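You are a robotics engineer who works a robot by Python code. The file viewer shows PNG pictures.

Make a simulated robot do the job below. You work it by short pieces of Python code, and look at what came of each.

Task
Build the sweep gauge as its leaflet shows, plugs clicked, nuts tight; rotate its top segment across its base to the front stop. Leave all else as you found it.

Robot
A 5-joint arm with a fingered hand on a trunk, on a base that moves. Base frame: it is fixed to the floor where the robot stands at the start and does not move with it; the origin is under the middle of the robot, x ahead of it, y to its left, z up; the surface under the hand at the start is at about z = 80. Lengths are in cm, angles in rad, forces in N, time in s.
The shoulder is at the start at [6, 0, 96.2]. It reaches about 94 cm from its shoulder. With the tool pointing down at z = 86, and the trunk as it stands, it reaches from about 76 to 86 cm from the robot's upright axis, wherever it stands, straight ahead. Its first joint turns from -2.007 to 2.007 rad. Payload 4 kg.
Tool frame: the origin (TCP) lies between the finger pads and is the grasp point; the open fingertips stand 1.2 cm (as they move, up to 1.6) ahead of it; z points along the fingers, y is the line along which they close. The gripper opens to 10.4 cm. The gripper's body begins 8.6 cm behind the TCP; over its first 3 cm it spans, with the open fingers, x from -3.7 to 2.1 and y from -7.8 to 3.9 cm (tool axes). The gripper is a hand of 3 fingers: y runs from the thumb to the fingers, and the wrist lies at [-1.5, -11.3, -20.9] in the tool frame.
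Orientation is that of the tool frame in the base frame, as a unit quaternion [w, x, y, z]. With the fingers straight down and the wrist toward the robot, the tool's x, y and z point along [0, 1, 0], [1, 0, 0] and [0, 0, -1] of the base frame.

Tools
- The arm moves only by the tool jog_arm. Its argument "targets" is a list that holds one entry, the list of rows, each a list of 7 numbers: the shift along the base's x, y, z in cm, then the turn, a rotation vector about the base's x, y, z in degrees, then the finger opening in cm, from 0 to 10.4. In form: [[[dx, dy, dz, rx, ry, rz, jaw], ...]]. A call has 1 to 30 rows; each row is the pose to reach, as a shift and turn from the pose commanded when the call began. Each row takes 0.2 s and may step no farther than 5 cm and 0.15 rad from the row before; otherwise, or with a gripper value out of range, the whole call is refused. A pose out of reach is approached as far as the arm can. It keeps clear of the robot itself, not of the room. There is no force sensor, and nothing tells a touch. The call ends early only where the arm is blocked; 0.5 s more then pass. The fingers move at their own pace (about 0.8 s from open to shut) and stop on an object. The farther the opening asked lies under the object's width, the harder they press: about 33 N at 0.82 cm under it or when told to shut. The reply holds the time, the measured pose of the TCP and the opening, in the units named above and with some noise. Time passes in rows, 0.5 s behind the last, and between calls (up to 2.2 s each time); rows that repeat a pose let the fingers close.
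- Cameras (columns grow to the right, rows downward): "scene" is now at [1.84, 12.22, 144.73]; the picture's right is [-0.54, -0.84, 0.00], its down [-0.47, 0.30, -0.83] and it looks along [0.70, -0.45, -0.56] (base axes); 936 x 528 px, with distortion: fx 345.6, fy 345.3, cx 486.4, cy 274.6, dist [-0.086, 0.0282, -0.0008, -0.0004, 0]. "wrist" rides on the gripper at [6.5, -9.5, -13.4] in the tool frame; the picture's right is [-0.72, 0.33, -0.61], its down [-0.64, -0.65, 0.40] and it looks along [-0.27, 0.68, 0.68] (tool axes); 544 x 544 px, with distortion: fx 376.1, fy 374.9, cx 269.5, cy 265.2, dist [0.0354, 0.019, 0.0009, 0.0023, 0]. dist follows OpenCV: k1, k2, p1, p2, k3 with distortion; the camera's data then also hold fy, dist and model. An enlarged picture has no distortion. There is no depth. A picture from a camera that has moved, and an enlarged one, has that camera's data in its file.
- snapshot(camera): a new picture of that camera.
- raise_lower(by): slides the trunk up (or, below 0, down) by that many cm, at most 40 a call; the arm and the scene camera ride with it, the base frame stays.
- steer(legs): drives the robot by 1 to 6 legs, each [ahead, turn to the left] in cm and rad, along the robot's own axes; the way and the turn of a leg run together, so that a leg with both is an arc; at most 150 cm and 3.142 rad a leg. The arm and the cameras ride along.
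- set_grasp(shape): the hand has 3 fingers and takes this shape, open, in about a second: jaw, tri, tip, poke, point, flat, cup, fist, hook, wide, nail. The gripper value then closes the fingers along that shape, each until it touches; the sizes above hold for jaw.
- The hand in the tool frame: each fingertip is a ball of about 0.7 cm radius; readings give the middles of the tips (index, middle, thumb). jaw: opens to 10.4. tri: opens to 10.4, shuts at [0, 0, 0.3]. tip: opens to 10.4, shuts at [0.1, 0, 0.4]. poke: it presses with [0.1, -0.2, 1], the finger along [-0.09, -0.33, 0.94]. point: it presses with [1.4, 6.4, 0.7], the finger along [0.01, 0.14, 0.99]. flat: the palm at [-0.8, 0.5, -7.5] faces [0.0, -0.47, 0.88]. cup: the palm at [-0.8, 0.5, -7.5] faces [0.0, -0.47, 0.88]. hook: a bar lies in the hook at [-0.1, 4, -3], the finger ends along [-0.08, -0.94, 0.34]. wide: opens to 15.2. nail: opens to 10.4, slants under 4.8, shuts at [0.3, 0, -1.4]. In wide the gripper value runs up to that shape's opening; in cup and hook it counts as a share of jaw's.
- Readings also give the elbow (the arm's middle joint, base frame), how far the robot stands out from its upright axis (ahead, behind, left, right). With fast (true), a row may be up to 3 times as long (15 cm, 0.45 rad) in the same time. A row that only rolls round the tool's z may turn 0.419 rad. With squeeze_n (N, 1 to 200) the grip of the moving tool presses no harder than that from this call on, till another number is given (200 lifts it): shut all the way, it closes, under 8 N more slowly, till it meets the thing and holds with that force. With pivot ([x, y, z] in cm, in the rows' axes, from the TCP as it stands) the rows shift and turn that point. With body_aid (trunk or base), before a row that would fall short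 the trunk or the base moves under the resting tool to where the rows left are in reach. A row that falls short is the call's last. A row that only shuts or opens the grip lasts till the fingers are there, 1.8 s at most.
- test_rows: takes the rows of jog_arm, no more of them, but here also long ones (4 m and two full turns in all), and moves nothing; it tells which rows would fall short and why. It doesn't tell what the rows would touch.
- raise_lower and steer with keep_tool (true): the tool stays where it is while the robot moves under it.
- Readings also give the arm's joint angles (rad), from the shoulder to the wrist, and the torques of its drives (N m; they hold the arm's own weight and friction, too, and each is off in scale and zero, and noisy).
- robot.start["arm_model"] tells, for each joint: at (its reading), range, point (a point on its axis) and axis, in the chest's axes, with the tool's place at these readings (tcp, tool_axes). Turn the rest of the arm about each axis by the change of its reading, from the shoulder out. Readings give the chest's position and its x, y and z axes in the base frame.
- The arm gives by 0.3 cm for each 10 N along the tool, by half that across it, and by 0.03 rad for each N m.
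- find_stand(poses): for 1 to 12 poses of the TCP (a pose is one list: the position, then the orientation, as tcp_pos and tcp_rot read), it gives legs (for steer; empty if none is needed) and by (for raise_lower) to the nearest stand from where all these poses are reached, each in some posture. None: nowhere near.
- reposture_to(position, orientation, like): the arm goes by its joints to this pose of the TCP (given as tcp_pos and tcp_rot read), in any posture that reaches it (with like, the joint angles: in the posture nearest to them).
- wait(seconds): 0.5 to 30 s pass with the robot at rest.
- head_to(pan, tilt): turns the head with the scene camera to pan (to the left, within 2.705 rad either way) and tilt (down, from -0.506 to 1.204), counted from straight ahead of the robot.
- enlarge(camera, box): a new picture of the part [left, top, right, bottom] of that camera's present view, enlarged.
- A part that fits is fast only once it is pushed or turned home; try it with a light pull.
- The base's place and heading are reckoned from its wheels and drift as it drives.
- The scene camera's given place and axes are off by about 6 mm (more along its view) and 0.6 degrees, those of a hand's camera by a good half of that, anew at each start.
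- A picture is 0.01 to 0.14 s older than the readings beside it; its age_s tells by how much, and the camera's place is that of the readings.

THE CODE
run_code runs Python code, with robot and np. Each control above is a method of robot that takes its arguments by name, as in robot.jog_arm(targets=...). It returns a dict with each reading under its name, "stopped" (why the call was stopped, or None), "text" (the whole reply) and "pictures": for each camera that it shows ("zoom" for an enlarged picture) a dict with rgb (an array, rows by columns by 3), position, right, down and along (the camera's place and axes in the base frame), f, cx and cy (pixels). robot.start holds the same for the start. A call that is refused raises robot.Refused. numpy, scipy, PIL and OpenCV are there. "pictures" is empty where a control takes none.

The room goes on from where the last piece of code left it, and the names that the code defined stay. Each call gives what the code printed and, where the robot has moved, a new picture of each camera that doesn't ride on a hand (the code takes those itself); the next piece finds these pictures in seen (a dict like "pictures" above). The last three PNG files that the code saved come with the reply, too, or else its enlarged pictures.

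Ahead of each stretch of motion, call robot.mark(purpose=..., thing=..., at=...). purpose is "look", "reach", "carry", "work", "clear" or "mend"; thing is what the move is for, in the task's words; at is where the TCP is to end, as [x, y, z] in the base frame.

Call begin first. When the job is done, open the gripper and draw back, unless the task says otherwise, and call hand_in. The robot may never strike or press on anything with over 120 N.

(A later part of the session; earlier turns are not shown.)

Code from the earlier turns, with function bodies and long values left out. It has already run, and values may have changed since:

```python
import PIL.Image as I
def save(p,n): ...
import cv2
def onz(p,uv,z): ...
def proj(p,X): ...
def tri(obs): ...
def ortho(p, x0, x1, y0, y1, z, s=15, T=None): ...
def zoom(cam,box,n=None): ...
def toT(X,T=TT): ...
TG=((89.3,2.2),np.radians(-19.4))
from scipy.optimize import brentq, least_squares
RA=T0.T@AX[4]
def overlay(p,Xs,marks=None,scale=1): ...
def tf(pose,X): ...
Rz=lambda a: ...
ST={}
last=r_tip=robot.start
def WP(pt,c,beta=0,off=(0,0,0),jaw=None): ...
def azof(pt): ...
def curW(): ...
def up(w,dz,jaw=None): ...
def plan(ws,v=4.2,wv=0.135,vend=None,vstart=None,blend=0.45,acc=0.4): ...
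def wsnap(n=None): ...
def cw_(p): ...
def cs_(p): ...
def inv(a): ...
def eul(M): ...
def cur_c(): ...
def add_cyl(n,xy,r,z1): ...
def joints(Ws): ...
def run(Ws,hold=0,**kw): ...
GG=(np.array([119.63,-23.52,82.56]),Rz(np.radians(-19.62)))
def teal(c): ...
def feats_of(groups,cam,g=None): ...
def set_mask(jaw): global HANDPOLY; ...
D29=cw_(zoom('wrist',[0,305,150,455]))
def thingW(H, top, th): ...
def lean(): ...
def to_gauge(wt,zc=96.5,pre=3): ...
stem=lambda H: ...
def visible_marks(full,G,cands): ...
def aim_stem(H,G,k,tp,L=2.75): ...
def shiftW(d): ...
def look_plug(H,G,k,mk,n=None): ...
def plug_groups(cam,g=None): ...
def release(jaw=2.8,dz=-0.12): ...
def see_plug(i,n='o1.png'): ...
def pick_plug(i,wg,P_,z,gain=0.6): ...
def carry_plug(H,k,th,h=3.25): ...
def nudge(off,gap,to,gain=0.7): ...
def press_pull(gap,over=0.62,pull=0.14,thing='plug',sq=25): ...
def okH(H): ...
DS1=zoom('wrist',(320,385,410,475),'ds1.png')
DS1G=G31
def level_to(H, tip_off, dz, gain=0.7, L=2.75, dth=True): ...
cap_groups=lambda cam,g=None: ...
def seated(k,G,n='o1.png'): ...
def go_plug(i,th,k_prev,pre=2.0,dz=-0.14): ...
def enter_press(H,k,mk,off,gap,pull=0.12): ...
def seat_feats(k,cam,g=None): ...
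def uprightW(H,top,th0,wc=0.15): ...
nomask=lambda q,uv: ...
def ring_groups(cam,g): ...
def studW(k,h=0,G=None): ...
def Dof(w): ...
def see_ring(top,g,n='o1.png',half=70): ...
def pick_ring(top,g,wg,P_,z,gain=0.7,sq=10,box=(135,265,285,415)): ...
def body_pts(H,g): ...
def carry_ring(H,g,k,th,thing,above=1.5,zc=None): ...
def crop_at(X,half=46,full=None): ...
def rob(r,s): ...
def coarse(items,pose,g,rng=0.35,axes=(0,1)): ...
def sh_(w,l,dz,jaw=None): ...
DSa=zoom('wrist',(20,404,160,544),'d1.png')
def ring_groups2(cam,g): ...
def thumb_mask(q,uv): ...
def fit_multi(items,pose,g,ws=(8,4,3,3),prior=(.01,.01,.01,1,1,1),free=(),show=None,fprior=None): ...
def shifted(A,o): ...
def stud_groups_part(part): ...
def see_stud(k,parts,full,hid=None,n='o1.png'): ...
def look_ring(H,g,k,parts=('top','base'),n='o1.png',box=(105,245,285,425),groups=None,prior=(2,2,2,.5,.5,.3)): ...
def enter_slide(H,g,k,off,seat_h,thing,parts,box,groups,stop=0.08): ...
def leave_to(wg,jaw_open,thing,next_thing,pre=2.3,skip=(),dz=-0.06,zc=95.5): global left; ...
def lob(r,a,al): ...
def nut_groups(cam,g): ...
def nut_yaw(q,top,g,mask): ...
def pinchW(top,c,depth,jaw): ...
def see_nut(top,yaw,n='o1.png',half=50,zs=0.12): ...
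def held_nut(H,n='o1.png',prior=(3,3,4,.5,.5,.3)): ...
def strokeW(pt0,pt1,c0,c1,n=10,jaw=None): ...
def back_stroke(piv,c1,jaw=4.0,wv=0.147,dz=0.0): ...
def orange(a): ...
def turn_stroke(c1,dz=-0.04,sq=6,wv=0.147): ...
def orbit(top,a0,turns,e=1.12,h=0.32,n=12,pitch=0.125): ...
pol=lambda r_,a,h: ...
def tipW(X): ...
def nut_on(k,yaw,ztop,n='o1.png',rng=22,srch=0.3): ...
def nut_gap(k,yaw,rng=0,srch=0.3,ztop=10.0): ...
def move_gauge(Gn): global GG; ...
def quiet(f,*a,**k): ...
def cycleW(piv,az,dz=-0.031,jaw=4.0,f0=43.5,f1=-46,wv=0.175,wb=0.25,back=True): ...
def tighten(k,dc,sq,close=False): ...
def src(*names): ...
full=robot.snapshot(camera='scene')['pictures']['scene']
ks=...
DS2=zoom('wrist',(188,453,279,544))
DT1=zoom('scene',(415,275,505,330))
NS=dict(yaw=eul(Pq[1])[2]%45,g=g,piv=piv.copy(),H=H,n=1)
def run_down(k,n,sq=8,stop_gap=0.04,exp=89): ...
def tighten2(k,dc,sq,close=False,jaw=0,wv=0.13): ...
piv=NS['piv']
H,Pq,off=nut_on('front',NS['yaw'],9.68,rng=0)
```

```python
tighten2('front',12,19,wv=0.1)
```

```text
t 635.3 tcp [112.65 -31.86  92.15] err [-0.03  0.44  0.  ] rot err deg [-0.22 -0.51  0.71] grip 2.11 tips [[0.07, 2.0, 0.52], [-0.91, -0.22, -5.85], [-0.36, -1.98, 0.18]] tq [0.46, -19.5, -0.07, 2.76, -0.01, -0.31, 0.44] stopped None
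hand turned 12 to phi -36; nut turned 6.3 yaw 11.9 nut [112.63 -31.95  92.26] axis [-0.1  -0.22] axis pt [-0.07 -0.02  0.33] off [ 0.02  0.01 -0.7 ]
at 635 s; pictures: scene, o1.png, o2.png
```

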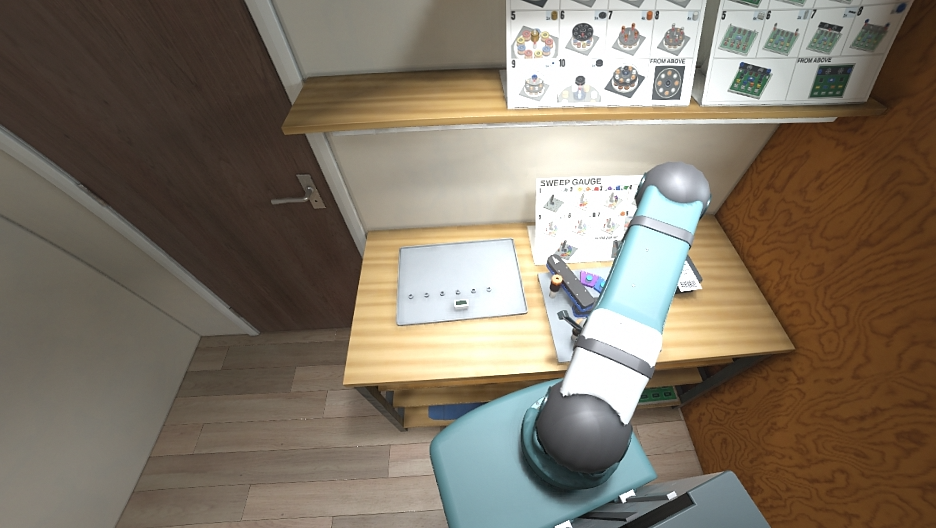

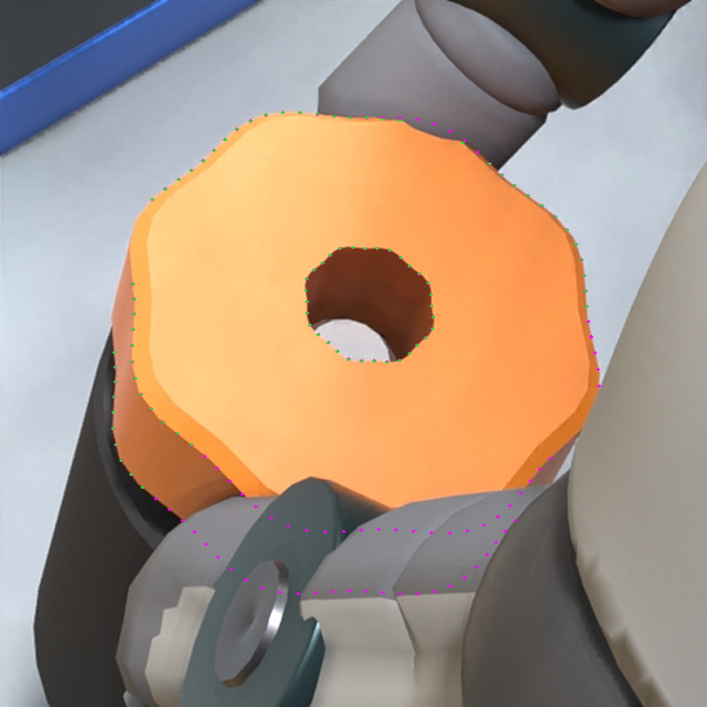

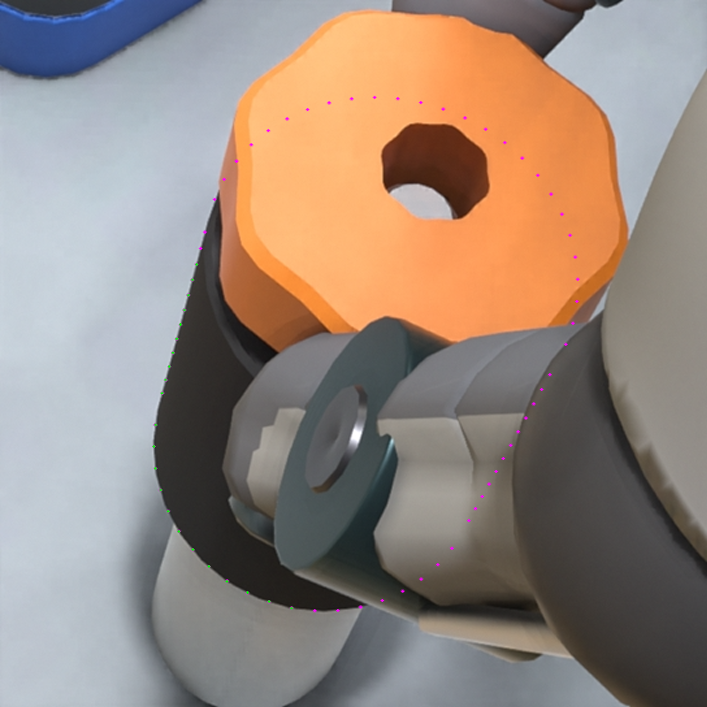

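```python
tighten2('front',8,19,wv=0.1)
```

```text
t 636.4 tcp [112.73 -31.77  91.97] err [ 0.09  0.6  -0.13] rot err deg [-0.06 -0.2   0.53] grip 2.19 tips [[0.01, 1.89, 0.35], [-0.91, -0.22, -5.85], [0.49, -1.92, 0.26]] tq [3.51, -14.54, -0.04, 5.47, -0.05, 0.91, -0.12] stopped None
hand turned 8 to phi -44; nut turned -0.6 yaw 12.5 nut [112.47 -31.98  92.24] axis [-0.07 -0.27] axis pt [-0.22 -0.1   0.13] off [ 0.03 -0.02 -0.75]
at 636 s; pictures: scene, o1.png, o2.png
```

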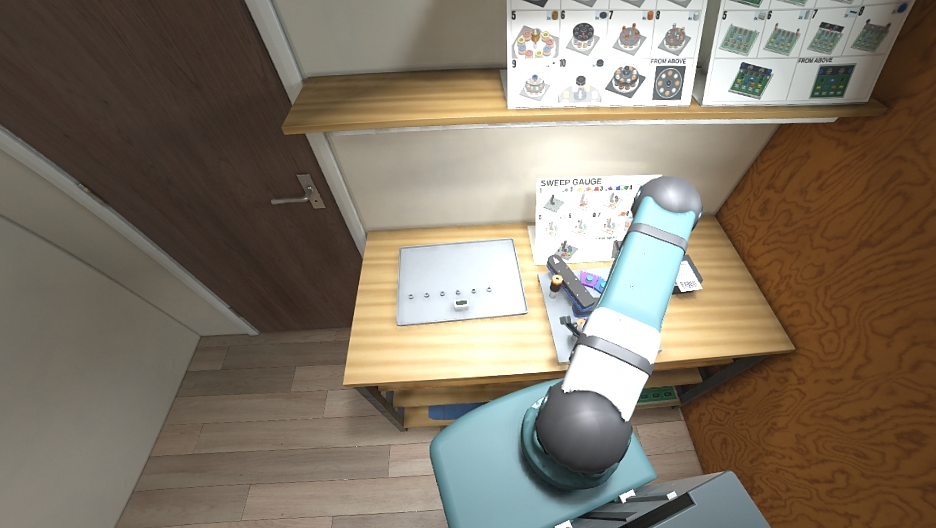

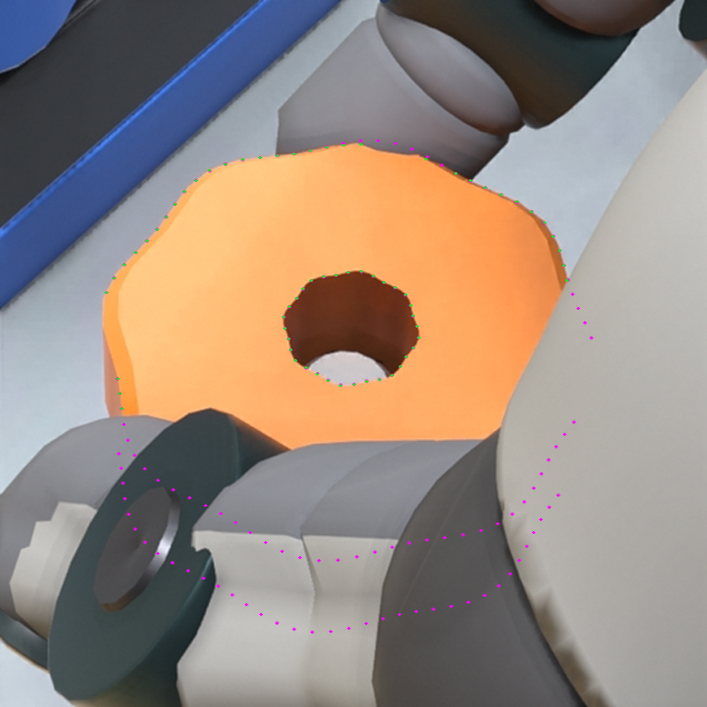

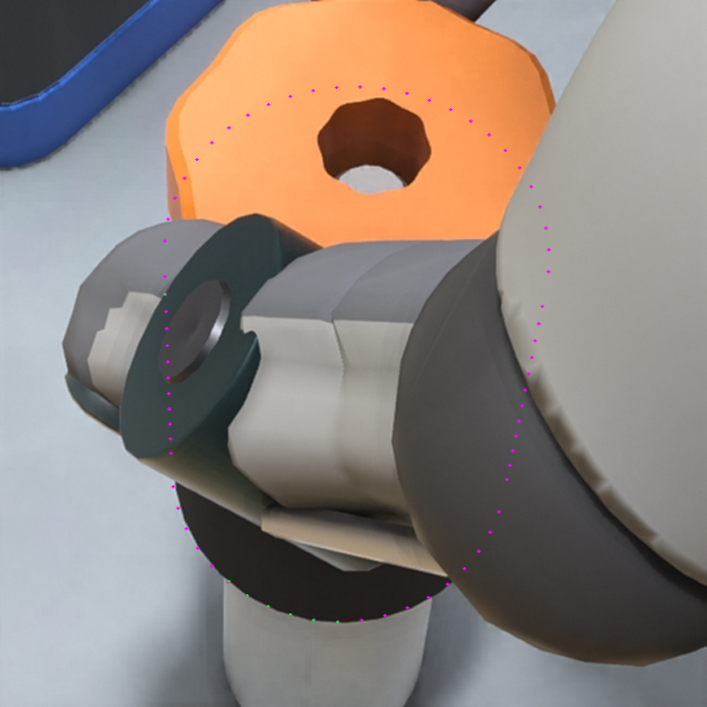

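```python
print(RA); set_mask(4.0); piv=NS['piv']
robot.mark(purpose='work',thing='nut',at=[float(x) for x in curW()[:3]])
run(back_stroke(piv,12.2+22.5+45,wv=0.25),fast=True)
H,Pq,off=nut_on('front',12.2,9.68,rng=0); print((H[0]+ST['M'].T@[0,0,-0.55]).round(2), cur_c(), eul(Pq[1])[2]%45); NS.update(yaw=eul(Pq[1])[2]%45,H=H,P=Pq)
```

```text
[-0.   0.6  0.8]
t 639.5 tcp [112.61 -31.9   92.26] err [0.18 0.01 0.03] rot err deg [-0.07 -0.04 -0.17] grip 4.01 tips [[0.02, 2.66, 0.42], [-0.9, -0.43, -4.69], [-0.12, -2.8, 0.29]] tq [-0.78, -20.62, 0.07, 1.06, -0.05, -0.72, 0.05] stopped None
nut [112.52 -31.96  92.24] axis [0.07 0.09] yaw 13.4 in tool [-0.07 -0.16 -0.07] (0.18, [115]) | stud [112.54 -31.96  82.51] (0.12, [43]) off [-0.01 -0.01 -0.67]
[ 0.2  -0.16  0.41] 79.69979055601505 13.398149101901462
at 639 s; pictures: scene, o1.png, o2.png
```

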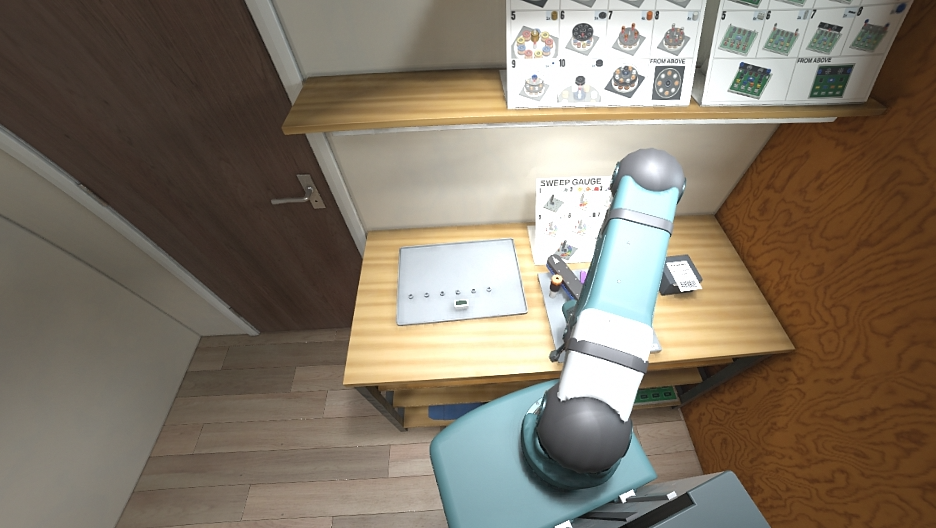

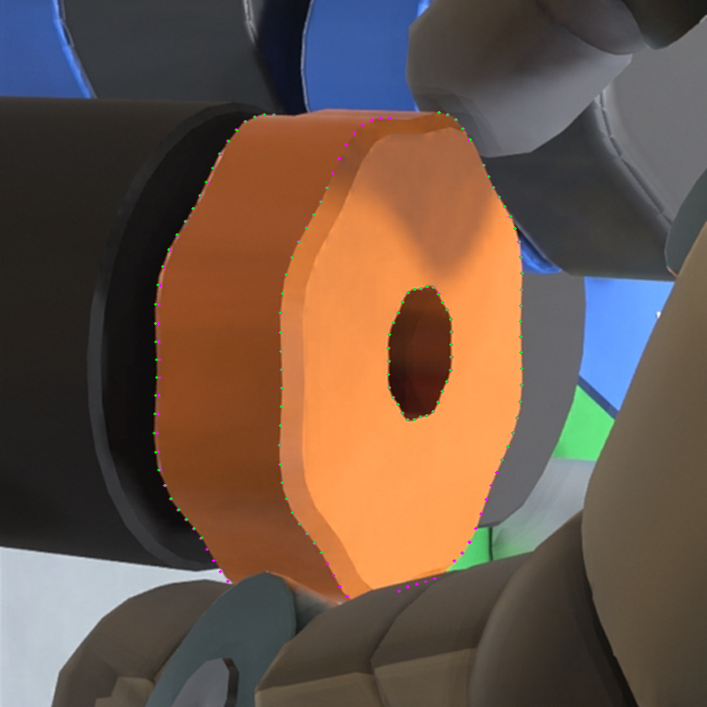

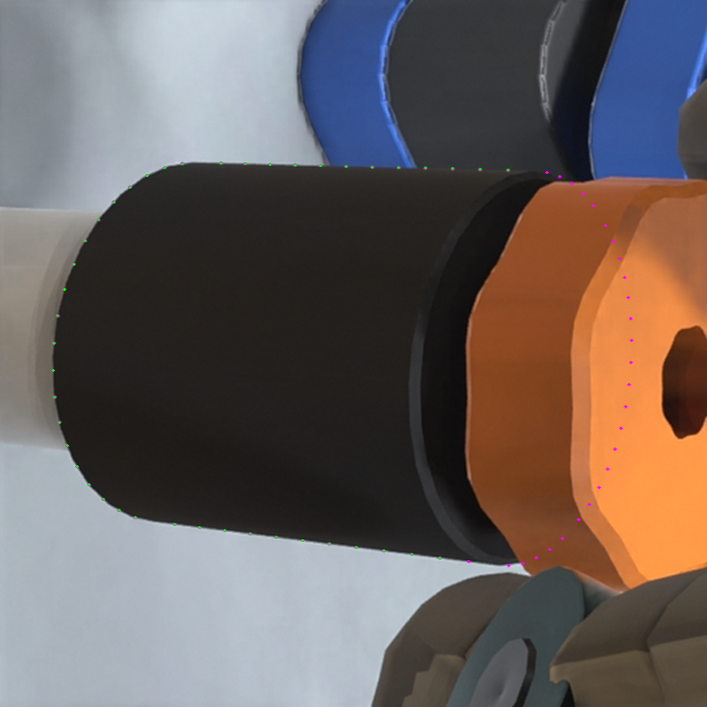

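```python
tighten2('front',18,25,close=True,wv=0.1)
```

```text
t 642.1 tcp [112.72 -31.73  92.11] err [ 0.14  0.21 -0.14] rot err deg [ 0.16 -0.09  0.11] grip 2.0 tips [[0.2, 1.73, 0.4], [-0.92, -0.12, -5.83], [-0.52, -2.11, 0.29]] tq [-0.65, -20.61, -0.05, 1.97, -0.02, -0.1, 0.35] stopped None
hand turned 18 to phi 18; nut turned 0.6 yaw 12.8 nut [112.53 -31.96  92.15] axis [ 0.   -0.01] axis pt [-0.02 -0.23  0.46] off [ 0.03  0.02 -0.7 ]
at 642 s; pictures: scene, o1.png, o2.png
```

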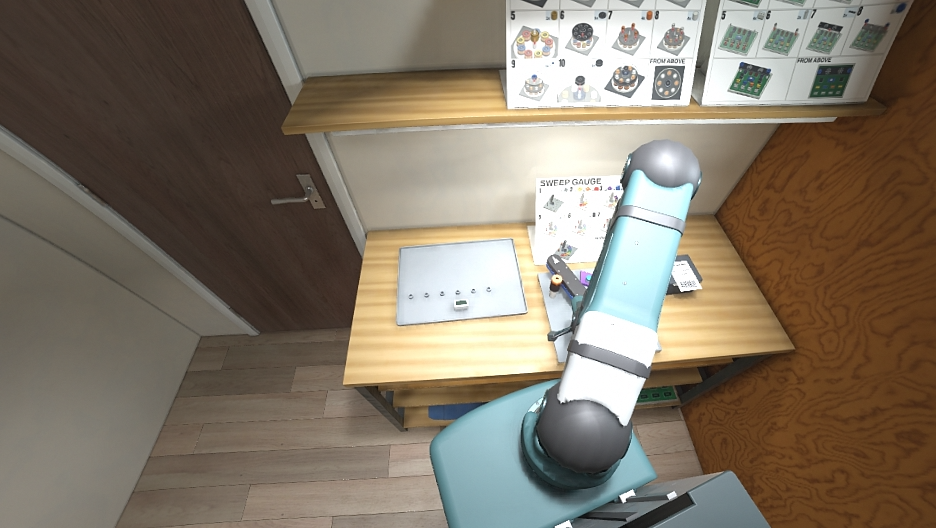

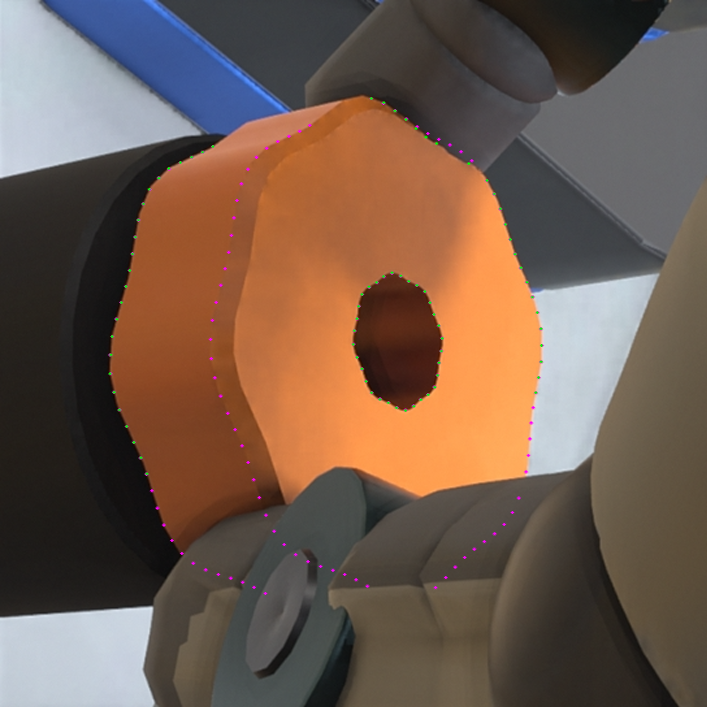

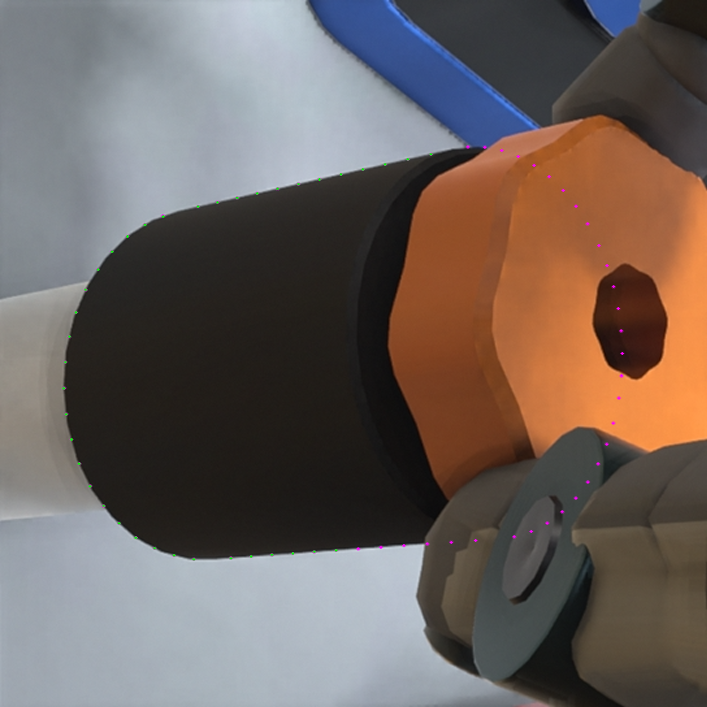

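```python
tighten2('front',6,25,wv=0.1)
```

```text
t 643.1 tcp [112.69 -31.7   92.12] err [ 0.07  0.26 -0.13] rot err deg [ 0.01 -0.14  0.35] grip 1.95 tips [[0.28, 1.68, 0.48], [-0.92, -0.12, -5.83], [-0.56, -2.09, 0.33]] tq [-2.44, -20.29, -0.16, 1.45, -0.04, -0.18, 0.77] stopped None
hand turned 6 to phi 12; nut turned 0.7 yaw 12.0 nut [112.49 -31.93  92.33] axis [ 0.06 -0.  ] axis pt [-0.09 -0.23  0.45] off [-0.01  0.   -0.65]
at 643 s; pictures: scene, o1.png, o2.png
```

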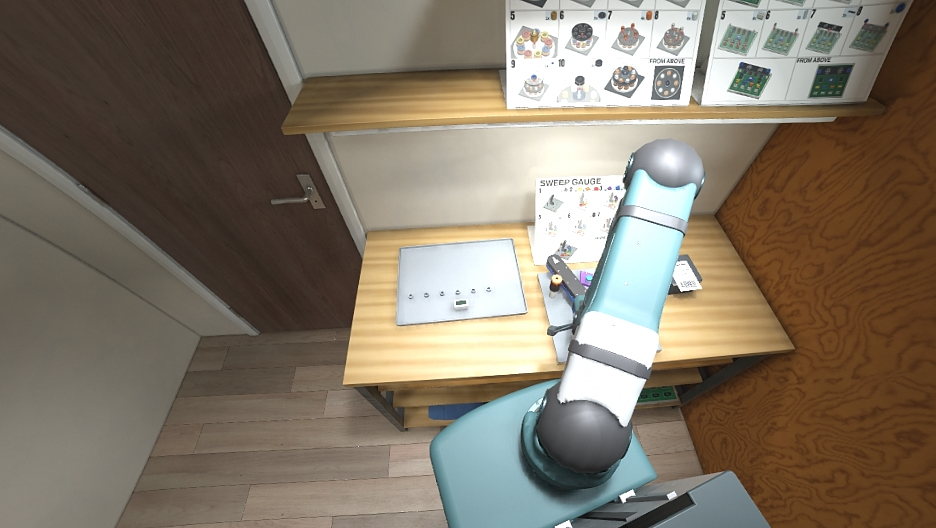

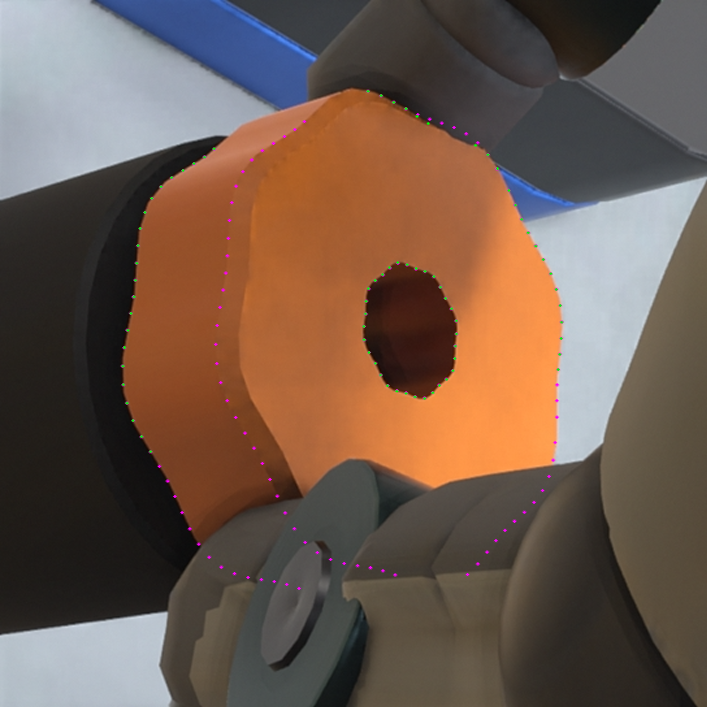

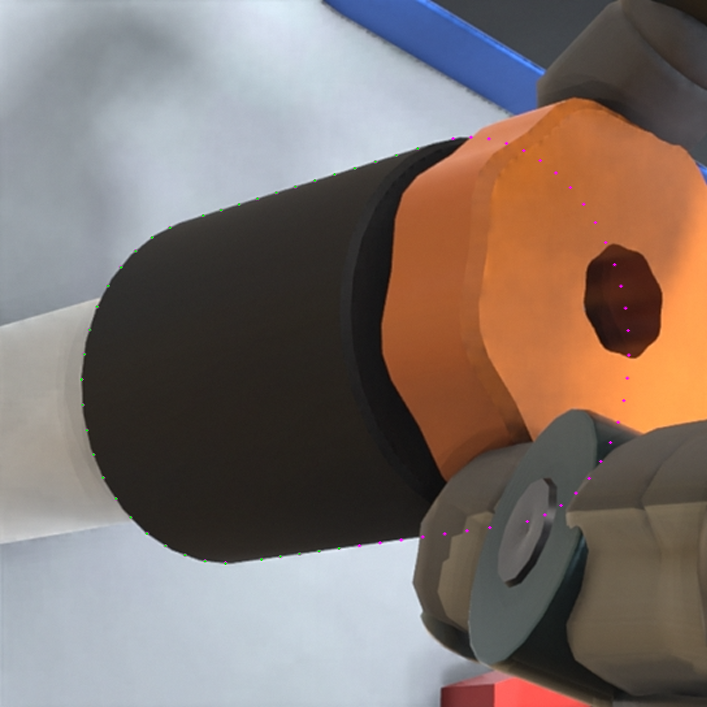

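```python
def rgb(p): return np.asarray(p['rgb']).astype('uint8')
I.fromarray(np.hstack([cv2.resize(rgb(p),(700,700),interpolation=cv2.INTER_CUBIC) for p in (D29,DSa)])).save('o1.png')
I.fromarray(np.hstack([cv2.resize(rgb(p),(700,700),interpolation=cv2.INTER_CUBIC) for p in (DS1,DS2)])).save('o2.png')
for n in ('D29','DSa','DS1','DS2','DT1','w6c'):
    p=globals()[n]; print(n,np.array(p['position']).round(2),np.array(p['along']).round(2),p['f'],p['rgb'].shape,list(p.keys()))
print(DS1G)
```

```text
D29 [ 84.42 -11.07  98.26] [ 0.36  0.64 -0.68] 1376.3 (544, 544, 3) ['position', 'right', 'down', 'along', 'f', 'cx', 'cy', 'age_s', 'rgb']
DSa [ 76.24 -20.71  93.17] [-0.11  0.92 -0.37] 1489.0 (544, 544, 3) ['position', 'right', 'down', 'along', 'f', 'cx', 'cy', 'age_s', 'rgb']
DS1 [119.26 -28.72 100.73] [ 0.69  0.06 -0.72] 2294.2 (544, 544, 3) ['position', 'right', 'down', 'along', 'f', 'cx', 'cy', 'age_s', 'rgb']
DS2 [ 98.77 -38.27 103.63] [ 0.7   0.53 -0.48] 2271.6 (544, 544, 3) ['position', 'right', 'down', 'along', 'f', 'cx', 'cy', 'age_s', 'rgb']
DT1 [ 70.76 -61.78 177.63] [ 0.23  0.53 -0.81] 3278.6 (526, 936, 3) ['position', 'right', 'down', 'along', 'f', 'cx', 'cy', 'age_s', 'rgb']
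w6c [144.37 -28.45 100.63] [-0.79 -0.3  -0.53] 2050.5 (544, 544, 3) ['position', 'right', 'down', 'along', 'f', 'cx', 'cy', 'age_s', 'rgb']
(array([119.7 , -23.45,  82.56]), array([[ 0.94,  0.33, -0.  ],
       [-0.33,  0.94,  0.  ],
       [ 0.  , -0.  ,  1.  ]]))
at 643 s; pictures: o1.png, o2.png
```

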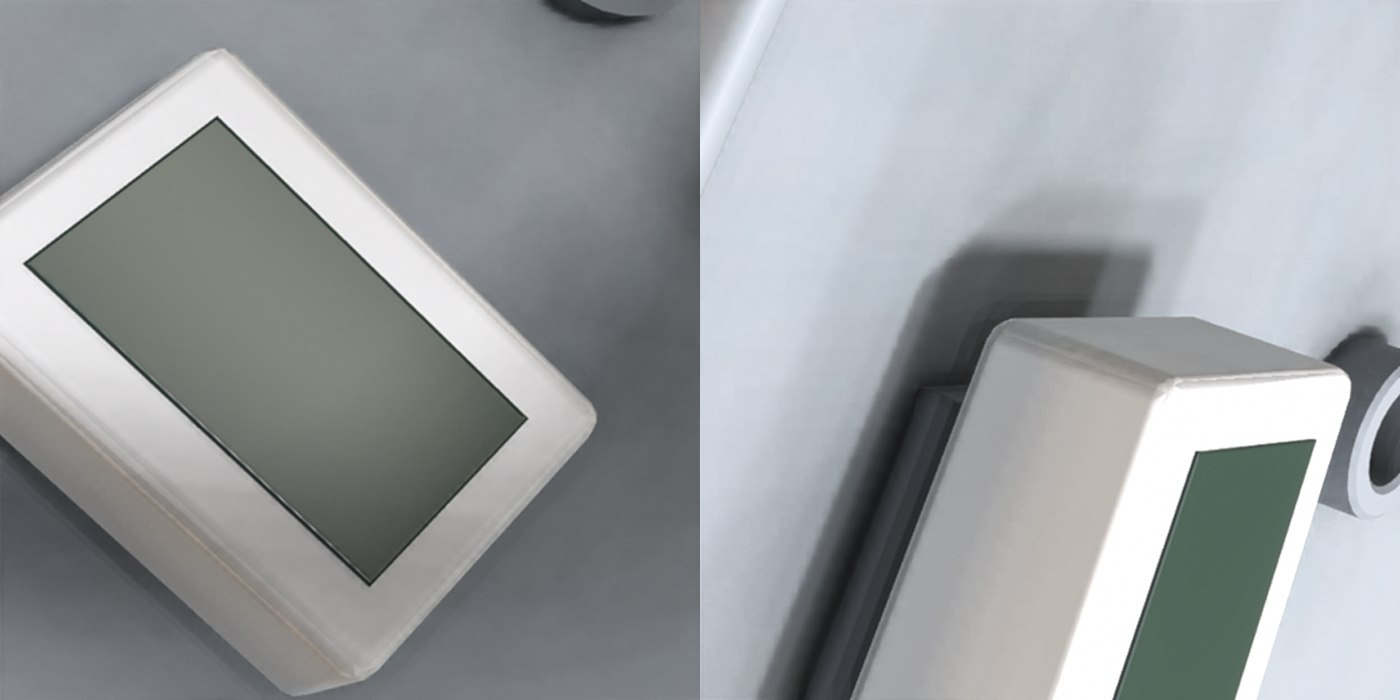

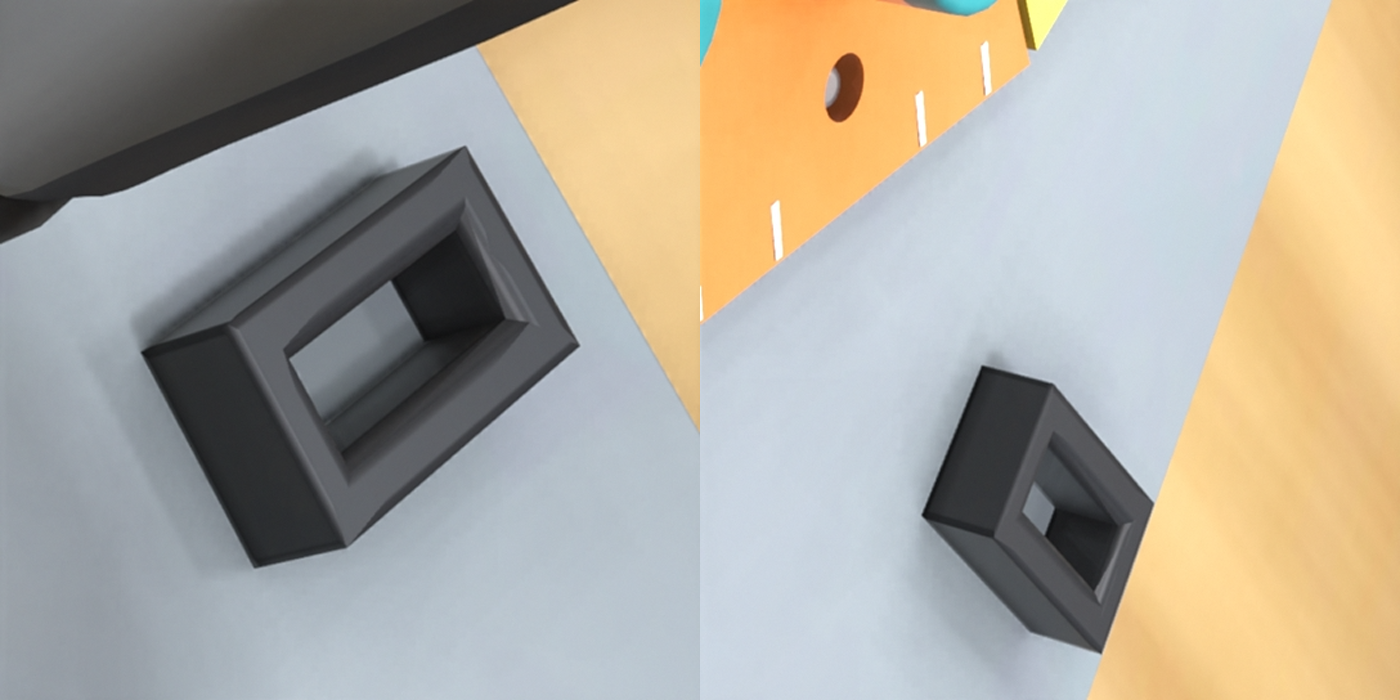

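```python
s=544/700
def px(L): return (np.array(L,float)+0.5)*s-0.5
q1=cw_(DS1)
def box_pts(x):
    cx,cy,yaw,a,b,h,a2,b2,a3,b3,ch=x; Rm=Rz(np.radians(yaw))
    L=np.array([[a,b,h],[a,-b,h],[-a,-b,h],[-a,b,h],[-a,b,0],[-a,-b,0],[a2,b2,h],[a2,-b2,h],[-a2,-b2,h],[-a2,b2,h],[a3,b3,h-ch],[a3,-b3,h-ch],[a3,b3,0],[a3,-b3,0]])
    return L@Rm.T+[cx,cy,0]
obs=px([(465,147),(579,345),(347,547),(231,324),(142,352),(256,568),(465,197),(529,323),(349,485),(283,349),(458,229),(505,319),(391,277),(426,340)])
f=lambda x:(proj(q1,tf(DS1G,box_pts(x)))-obs).ravel()
r=least_squares(f,[17.9,-10,0,1.6,.9,1,1.2,.5,1.1,.4,.1]); print(r.x.round(3),np.abs(r.fun).max(),r.fun.round(1))
# display
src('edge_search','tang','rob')
lcd=px([(217,117),(528,419),(371,586),(24,264)])
for zt in (82.8,83.0,83.2): 
    X=onz(D29,lcd,zt); print(zt,X.mean(0),[np.linalg.norm(X[i]-X[(i+1)%4]).round(3) for i in range(4)])
qs=cs_(DT1); lcds=np.array([(430.5,247.5),(531,238.5),(534,279.5),(433,289)])
for a,b in zip(lcd,lcds): print(tri([(D29,a),(qs,b)]))
```

```text
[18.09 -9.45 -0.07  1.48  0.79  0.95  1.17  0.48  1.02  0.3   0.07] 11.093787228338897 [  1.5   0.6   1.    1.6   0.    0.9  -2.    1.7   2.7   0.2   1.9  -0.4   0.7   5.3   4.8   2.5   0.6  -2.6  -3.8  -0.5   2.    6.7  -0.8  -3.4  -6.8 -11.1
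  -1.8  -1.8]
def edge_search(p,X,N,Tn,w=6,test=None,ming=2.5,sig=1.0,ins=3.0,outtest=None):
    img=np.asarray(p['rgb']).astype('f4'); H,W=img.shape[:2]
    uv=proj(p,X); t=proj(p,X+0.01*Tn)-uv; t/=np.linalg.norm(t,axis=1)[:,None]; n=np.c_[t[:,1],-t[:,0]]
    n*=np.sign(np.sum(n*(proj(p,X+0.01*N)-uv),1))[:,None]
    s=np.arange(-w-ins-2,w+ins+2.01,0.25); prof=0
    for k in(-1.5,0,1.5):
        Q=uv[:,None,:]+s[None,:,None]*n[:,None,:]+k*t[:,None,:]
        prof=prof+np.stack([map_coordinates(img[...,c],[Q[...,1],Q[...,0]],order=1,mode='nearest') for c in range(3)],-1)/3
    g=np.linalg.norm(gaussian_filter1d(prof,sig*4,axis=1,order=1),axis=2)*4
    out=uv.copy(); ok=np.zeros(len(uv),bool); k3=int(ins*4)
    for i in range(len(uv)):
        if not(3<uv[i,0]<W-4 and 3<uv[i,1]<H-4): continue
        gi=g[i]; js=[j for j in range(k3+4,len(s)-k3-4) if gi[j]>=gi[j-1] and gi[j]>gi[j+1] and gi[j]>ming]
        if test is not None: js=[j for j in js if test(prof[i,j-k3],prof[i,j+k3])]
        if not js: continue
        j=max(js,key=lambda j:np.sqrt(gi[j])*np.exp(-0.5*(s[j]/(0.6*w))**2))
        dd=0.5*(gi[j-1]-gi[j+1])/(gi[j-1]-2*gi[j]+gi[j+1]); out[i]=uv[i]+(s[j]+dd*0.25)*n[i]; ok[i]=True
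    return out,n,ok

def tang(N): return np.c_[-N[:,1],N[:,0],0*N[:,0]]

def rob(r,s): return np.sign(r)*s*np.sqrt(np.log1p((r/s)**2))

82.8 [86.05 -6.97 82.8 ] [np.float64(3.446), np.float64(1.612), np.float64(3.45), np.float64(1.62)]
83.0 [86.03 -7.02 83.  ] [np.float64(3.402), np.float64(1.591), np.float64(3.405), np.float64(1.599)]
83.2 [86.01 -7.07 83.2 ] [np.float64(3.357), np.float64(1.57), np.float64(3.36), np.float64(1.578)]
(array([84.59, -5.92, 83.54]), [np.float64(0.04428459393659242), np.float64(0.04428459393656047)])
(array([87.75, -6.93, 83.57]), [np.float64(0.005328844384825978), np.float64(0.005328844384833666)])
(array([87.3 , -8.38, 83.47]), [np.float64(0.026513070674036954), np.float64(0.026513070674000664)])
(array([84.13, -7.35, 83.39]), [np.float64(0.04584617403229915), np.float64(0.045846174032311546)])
at 643 s; pictures: none, as the robot has not moved
```

```python
qa=cw_(DSa)
print(tri([(D29,px([(24,264)])[0]),(qa,px([(496,451)])[0])]),tri([(D29,px([(217,117)])[0]),(qa,px([(616,438)])[0])]))
def edge3(a,b,nrm,n=12,m=0.12):
    a=np.array(a,float);b=np.array(b,float); t=(b-a)/np.linalg.norm(b-a); X=np.linspace(a+m*t,b-m*t,n)
    return X,np.tile(np.array(nrm,float),(n,1)),np.tile(t,(n,1))
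def cat3(L): return tuple(np.vstack([l[i] for l in L]) for i in range(3))
SIDES=[np.array(v,float) for v in((1,0,0),(0,1,0),(-1,0,0),(0,-1,0))]
def rect_edges(a,b,z,sg=1,n=(8,14),m=0.12,which=None):
    out=[]
    for i,N in enumerate(SIDES):
        if which is not None and not which[i]: continue
        T_=np.array([-N[1],N[0],0]); h,l=(a,b) if i%2==0 else (b,a); c=N*h+[0,0,z]
        out.append(edge3(c-T_*l,c+T_*l,sg*N,n[i%2],m))
    return out
def rbox_sil(cam,a,b,z0,z1,r,n=(8,14),nv=7):
    # silhouette of a box with rounded edges (radius r), top z1, bottom z0
    Z=np.array([0,0,1.]); out=[]; half=lambda i:(a,b)[i%2]
    face=[(cam@N)>half(i) for i,N in enumerate(SIDES)]
    def rounded(c,T_,l,n1,n2,k):
        v=cam-c; v=v-T_*(v@T_); v/=np.linalg.norm(v); nn=np.cross(T_,v); nn*=np.sign(nn@(n1+n2))
        return edge3(c+r*nn-T_*l,c+r*nn+T_*l,nn,k,0.2)
    for i,N in enumerate(SIDES):
        T_=np.array([-N[1],N[0],0]); l=half(i+1)-r
        if face[i]: out.append(rounded(N*(half(i)-r)+Z*(z0+r),T_,l,N,-Z,n[i%2]))
        else: out.append(rounded(N*(half(i)-r)+Z*(z1-r),T_,l,N,Z,n[i%2]))
        j=(i+1)%4
        if face[i]!=face[j]: out.append(rounded(N*(half(i)-r)+SIDES[j]*(half(j)-r)+Z*(z0+z1)/2,Z,(z1-z0)/2-r,N,SIDES[j],nv))
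    return out
DG=dict(a=2.15,b=1.25,hb=1.9,r=0.12,la=1.67,lb=0.78,le=0.02,lx=0.,ly=0.)
def disp_groups(cam,g):
    far=[(cam@N)<0 for N in SIDES]
    L=[]
    for i,e in enumerate(rect_edges(g['la'],g['lb'],0)):
        X,N,T_=e; L.append((X+[g['lx'],g['ly'],g['le'] if far[i] else 0],N,T_))
    return [(cat3(L),lambda a,b:b.mean()>a.mean()+25),(cat3(rbox_sil(cam,g['a'],g['b'],-g['hb'],0,g['r'])),lambda a,b:np.abs(a-b).max()>7)]
PD=(np.array([85.97,-7.12,83.35]),Rz(np.radians(-17.8)))
I.fromarray(np.hstack([overlay(q,[tf(PD,feats_of(disp_groups,tf(inv(PD),[q['position']])[0],DG))],None,1.3) for q in (D29,qa)])).save('o1.png')
```

```text
(array([84.09, -7.25, 83.12]), [np.float64(0.09520846414682826), np.float64(0.09520846414682838)]) (array([84.56, -5.74, 83.15]), [np.float64(0.10023122883806745), np.float64(0.10023122883806547)])
at 643 s; pictures: o1.png
```

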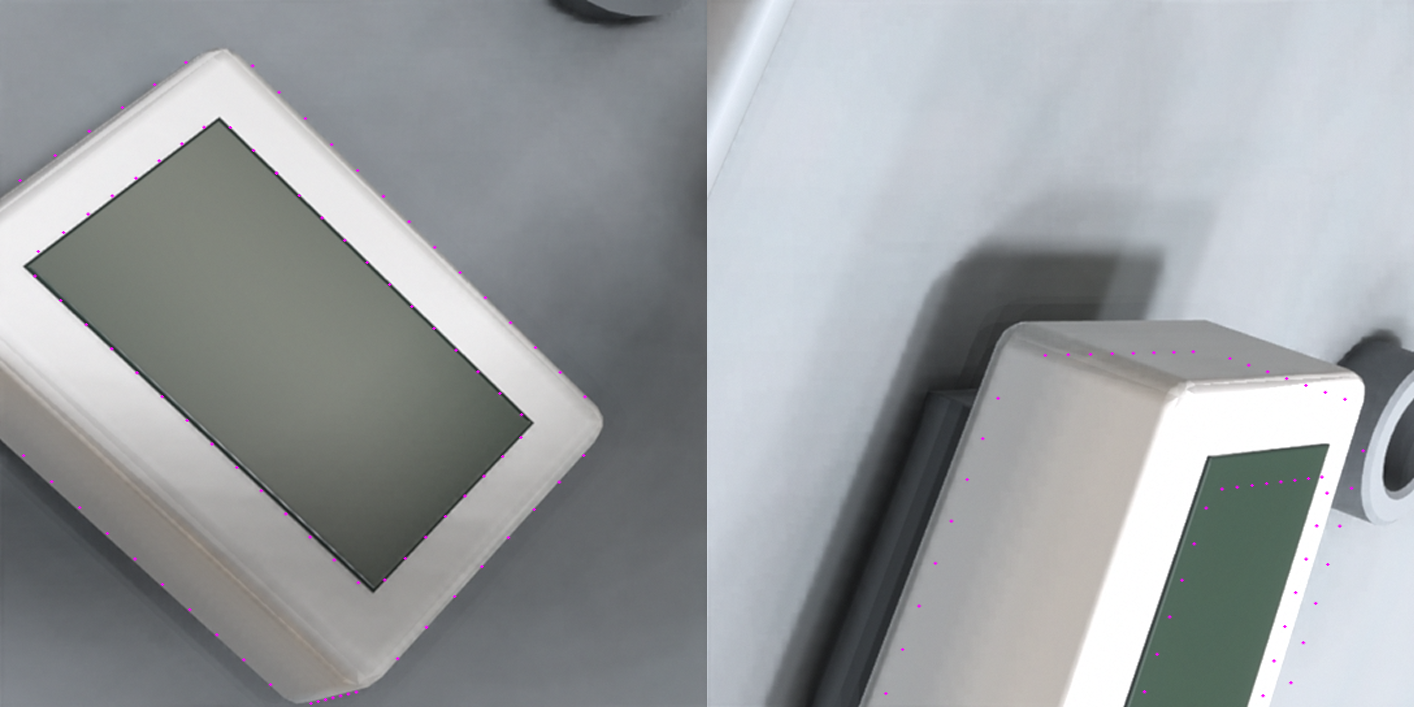

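```python
print(last['text']); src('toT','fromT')
b=np.array(last['robot x, y, heading']) if 'robot x, y, heading' in last else None; print([k for k in last if 'robot' in k or 'stand' in k])
SOCK=np.array([18.09,-9.45,0.95])
print('display',toT(PD[0][:2]),'socket',toT(tf(GG,[SOCK])[0][:2]),'base',toT(np.array([85.24,-64.17])),'pivot',toT(GG[0][:2]))
full=robot.snapshot(camera='scene')['pictures']['scene']
I.fromarray(np.hstack([ortho(cs_(full),-70,130,-130,30,z,s=3.5,T=(TG[0],np.radians(-19.4))) for z in (0,80)])).save('o1.png')
```

```text
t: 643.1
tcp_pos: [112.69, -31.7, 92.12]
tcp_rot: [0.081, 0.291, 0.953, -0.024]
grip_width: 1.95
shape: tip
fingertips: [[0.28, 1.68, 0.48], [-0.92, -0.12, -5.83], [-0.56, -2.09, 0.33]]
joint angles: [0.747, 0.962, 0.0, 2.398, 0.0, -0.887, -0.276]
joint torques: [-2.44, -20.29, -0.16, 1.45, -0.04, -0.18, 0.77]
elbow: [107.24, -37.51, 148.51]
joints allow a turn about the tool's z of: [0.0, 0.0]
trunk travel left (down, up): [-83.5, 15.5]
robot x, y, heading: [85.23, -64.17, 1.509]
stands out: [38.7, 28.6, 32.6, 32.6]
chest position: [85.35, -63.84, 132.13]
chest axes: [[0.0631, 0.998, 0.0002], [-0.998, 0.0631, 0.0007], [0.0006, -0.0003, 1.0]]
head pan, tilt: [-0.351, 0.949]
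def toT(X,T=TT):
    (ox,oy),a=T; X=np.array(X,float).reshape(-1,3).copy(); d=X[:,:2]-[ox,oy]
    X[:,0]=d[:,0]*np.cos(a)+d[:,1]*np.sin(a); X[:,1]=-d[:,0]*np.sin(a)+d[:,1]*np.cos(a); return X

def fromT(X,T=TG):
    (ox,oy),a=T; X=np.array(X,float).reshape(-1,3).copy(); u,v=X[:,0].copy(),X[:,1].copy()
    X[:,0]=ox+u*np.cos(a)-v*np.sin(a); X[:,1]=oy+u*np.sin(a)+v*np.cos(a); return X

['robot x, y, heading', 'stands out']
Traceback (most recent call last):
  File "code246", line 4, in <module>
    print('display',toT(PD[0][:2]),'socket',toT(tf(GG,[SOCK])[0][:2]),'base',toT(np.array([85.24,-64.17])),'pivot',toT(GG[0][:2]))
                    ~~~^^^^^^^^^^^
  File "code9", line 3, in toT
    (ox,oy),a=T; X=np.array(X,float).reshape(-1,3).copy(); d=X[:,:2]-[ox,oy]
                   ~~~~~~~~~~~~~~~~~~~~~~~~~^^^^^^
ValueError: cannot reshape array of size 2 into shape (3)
at 643 s; pictures: none, as the robot has not moved
```

```python
print(TG)
print('display',toT(PD[0],TG),'socket',toT(tf(GG,[SOCK])[0],TG),'base',toT([85.24,-64.17,0],TG),'pivot',toT(GG[0],TG))
full=robot.snapshot(camera='scene')['pictures']['scene']
I.fromarray(np.hstack([ortho(cs_(full),-70,130,-130,30,z,s=3.5,T=TG) for z in (0,80)])).save('o1.png')
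zoom('scene',(330,340,600,500),'o2.png')
print(robot.start['text'])
```

```text
((89.3, 2.2), np.float64(-0.3385938748868999))
display [[-0.05 -9.9  83.35]] socket [[ 55.53 -24.12  83.51]] base [[ 18.22 -63.95   0.  ]] pivot [[ 37.12 -15.33  82.56]]
t: 0.0
tcp_pos: [66.03, 0.68, 108.04]
tcp_rot: [0.002, 0.709, 0.705, -0.003]
grip_width: 10.36
shape: jaw
fingertips: [[0.68, 5.85, 0.3], [-1.04, 5.91, 0.43], [-0.04, -5.9, 0.2]]
joint angles: [0.016, 0.283, 0.0, 1.358, 0.0, 0.855, -0.012]
joint torques: [-0.22, -20.86, -0.12, -5.34, -0.03, -0.63, 0.0]
elbow: [19.01, 0.2, 127.79]
trunk travel left (down, up): [-47.5, 51.5]
robot x, y, heading: [-0.03, 0.21, 0.004]
stands out: [73.6, 28.6, 32.6, 32.6]
chest position: [-0.02, -0.03, 96.21]
chest axes: [[1.0, 0.0, 0.0], [0.0, 1.0, -0.0001], [0.0, 0.0001, 1.0]]
head pan, tilt: [-0.574, 0.595]
at 643 s; pictures: o1.png, o2.png
```

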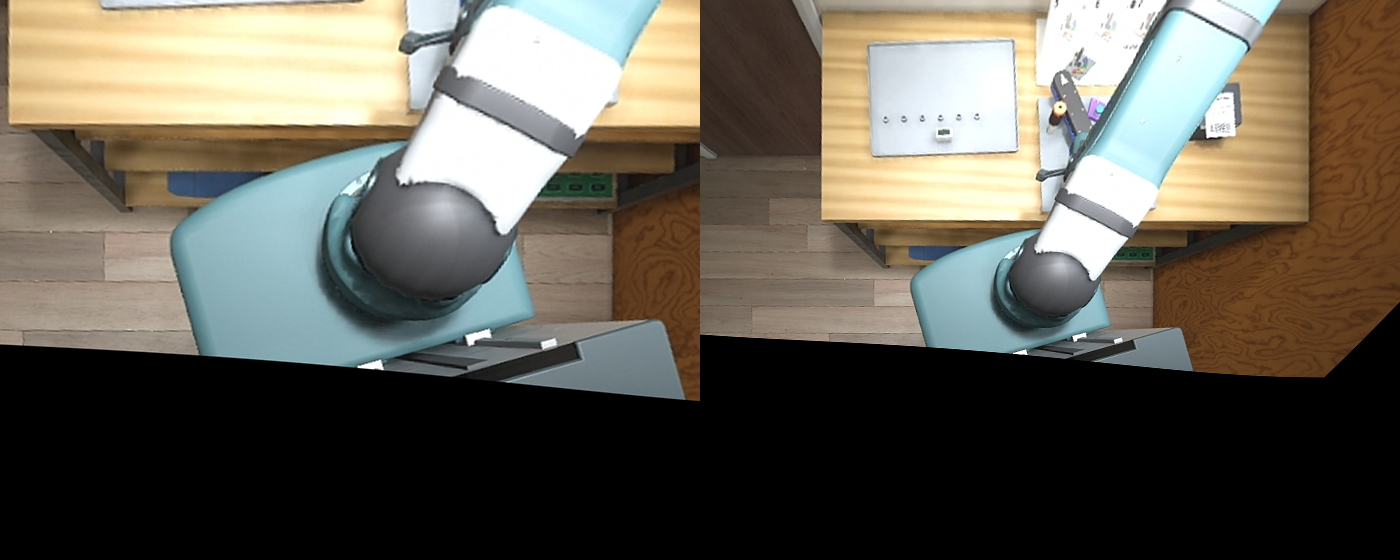

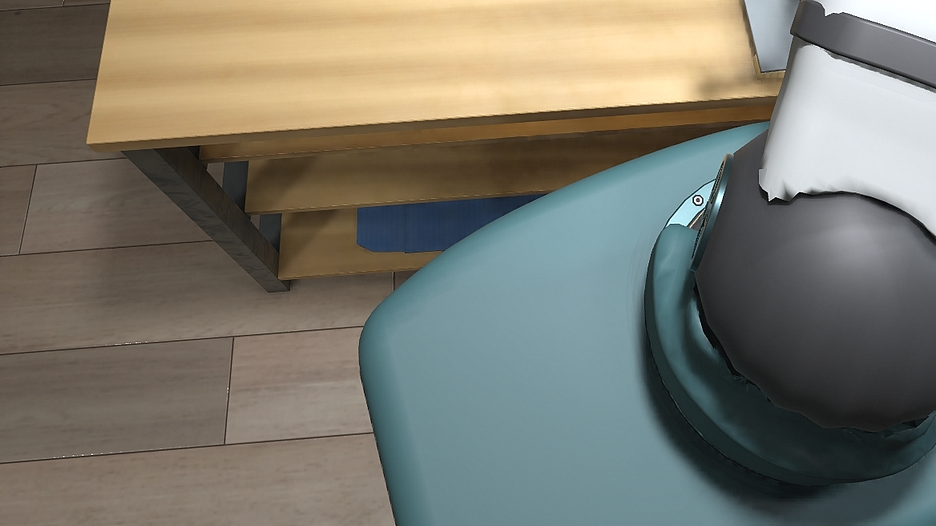

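```python
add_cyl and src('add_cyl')
w=curW(); a=w.copy(); a[5]=4.4; b=up(w,6.0); b[5]=4.4; b[3:5]=WP(b[:3],azof(b[:3]))[3:5]
robot.mark(purpose='clear',thing='nut',at=[float(x) for x in b[:3]])
keep=ST['jaw']; ST['jaw']=4.4; m=up(w,3.0); m[5]=4.4; pl=[a]+list(plan([m,b])); ST['jaw']=keep; joints(pl); print(len(pl))
run(pl); set_mask(4.4)
full=wsnap('w.png'); zn2=crop_at(studW('front',9.2),60,full); save(zn2,'o1.png')
print(visible_marks(full,GG,ks))
```

```text
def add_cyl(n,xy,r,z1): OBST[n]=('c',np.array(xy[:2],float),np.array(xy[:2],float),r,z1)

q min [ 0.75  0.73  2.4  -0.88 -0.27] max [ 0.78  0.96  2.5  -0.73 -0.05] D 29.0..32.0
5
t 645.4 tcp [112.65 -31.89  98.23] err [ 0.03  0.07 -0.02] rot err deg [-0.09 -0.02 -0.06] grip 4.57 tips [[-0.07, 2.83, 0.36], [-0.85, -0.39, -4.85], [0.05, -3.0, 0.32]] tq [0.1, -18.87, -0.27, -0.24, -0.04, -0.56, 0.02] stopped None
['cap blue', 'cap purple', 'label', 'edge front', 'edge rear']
at 645 s; pictures: scene, w.png, o1.png
```

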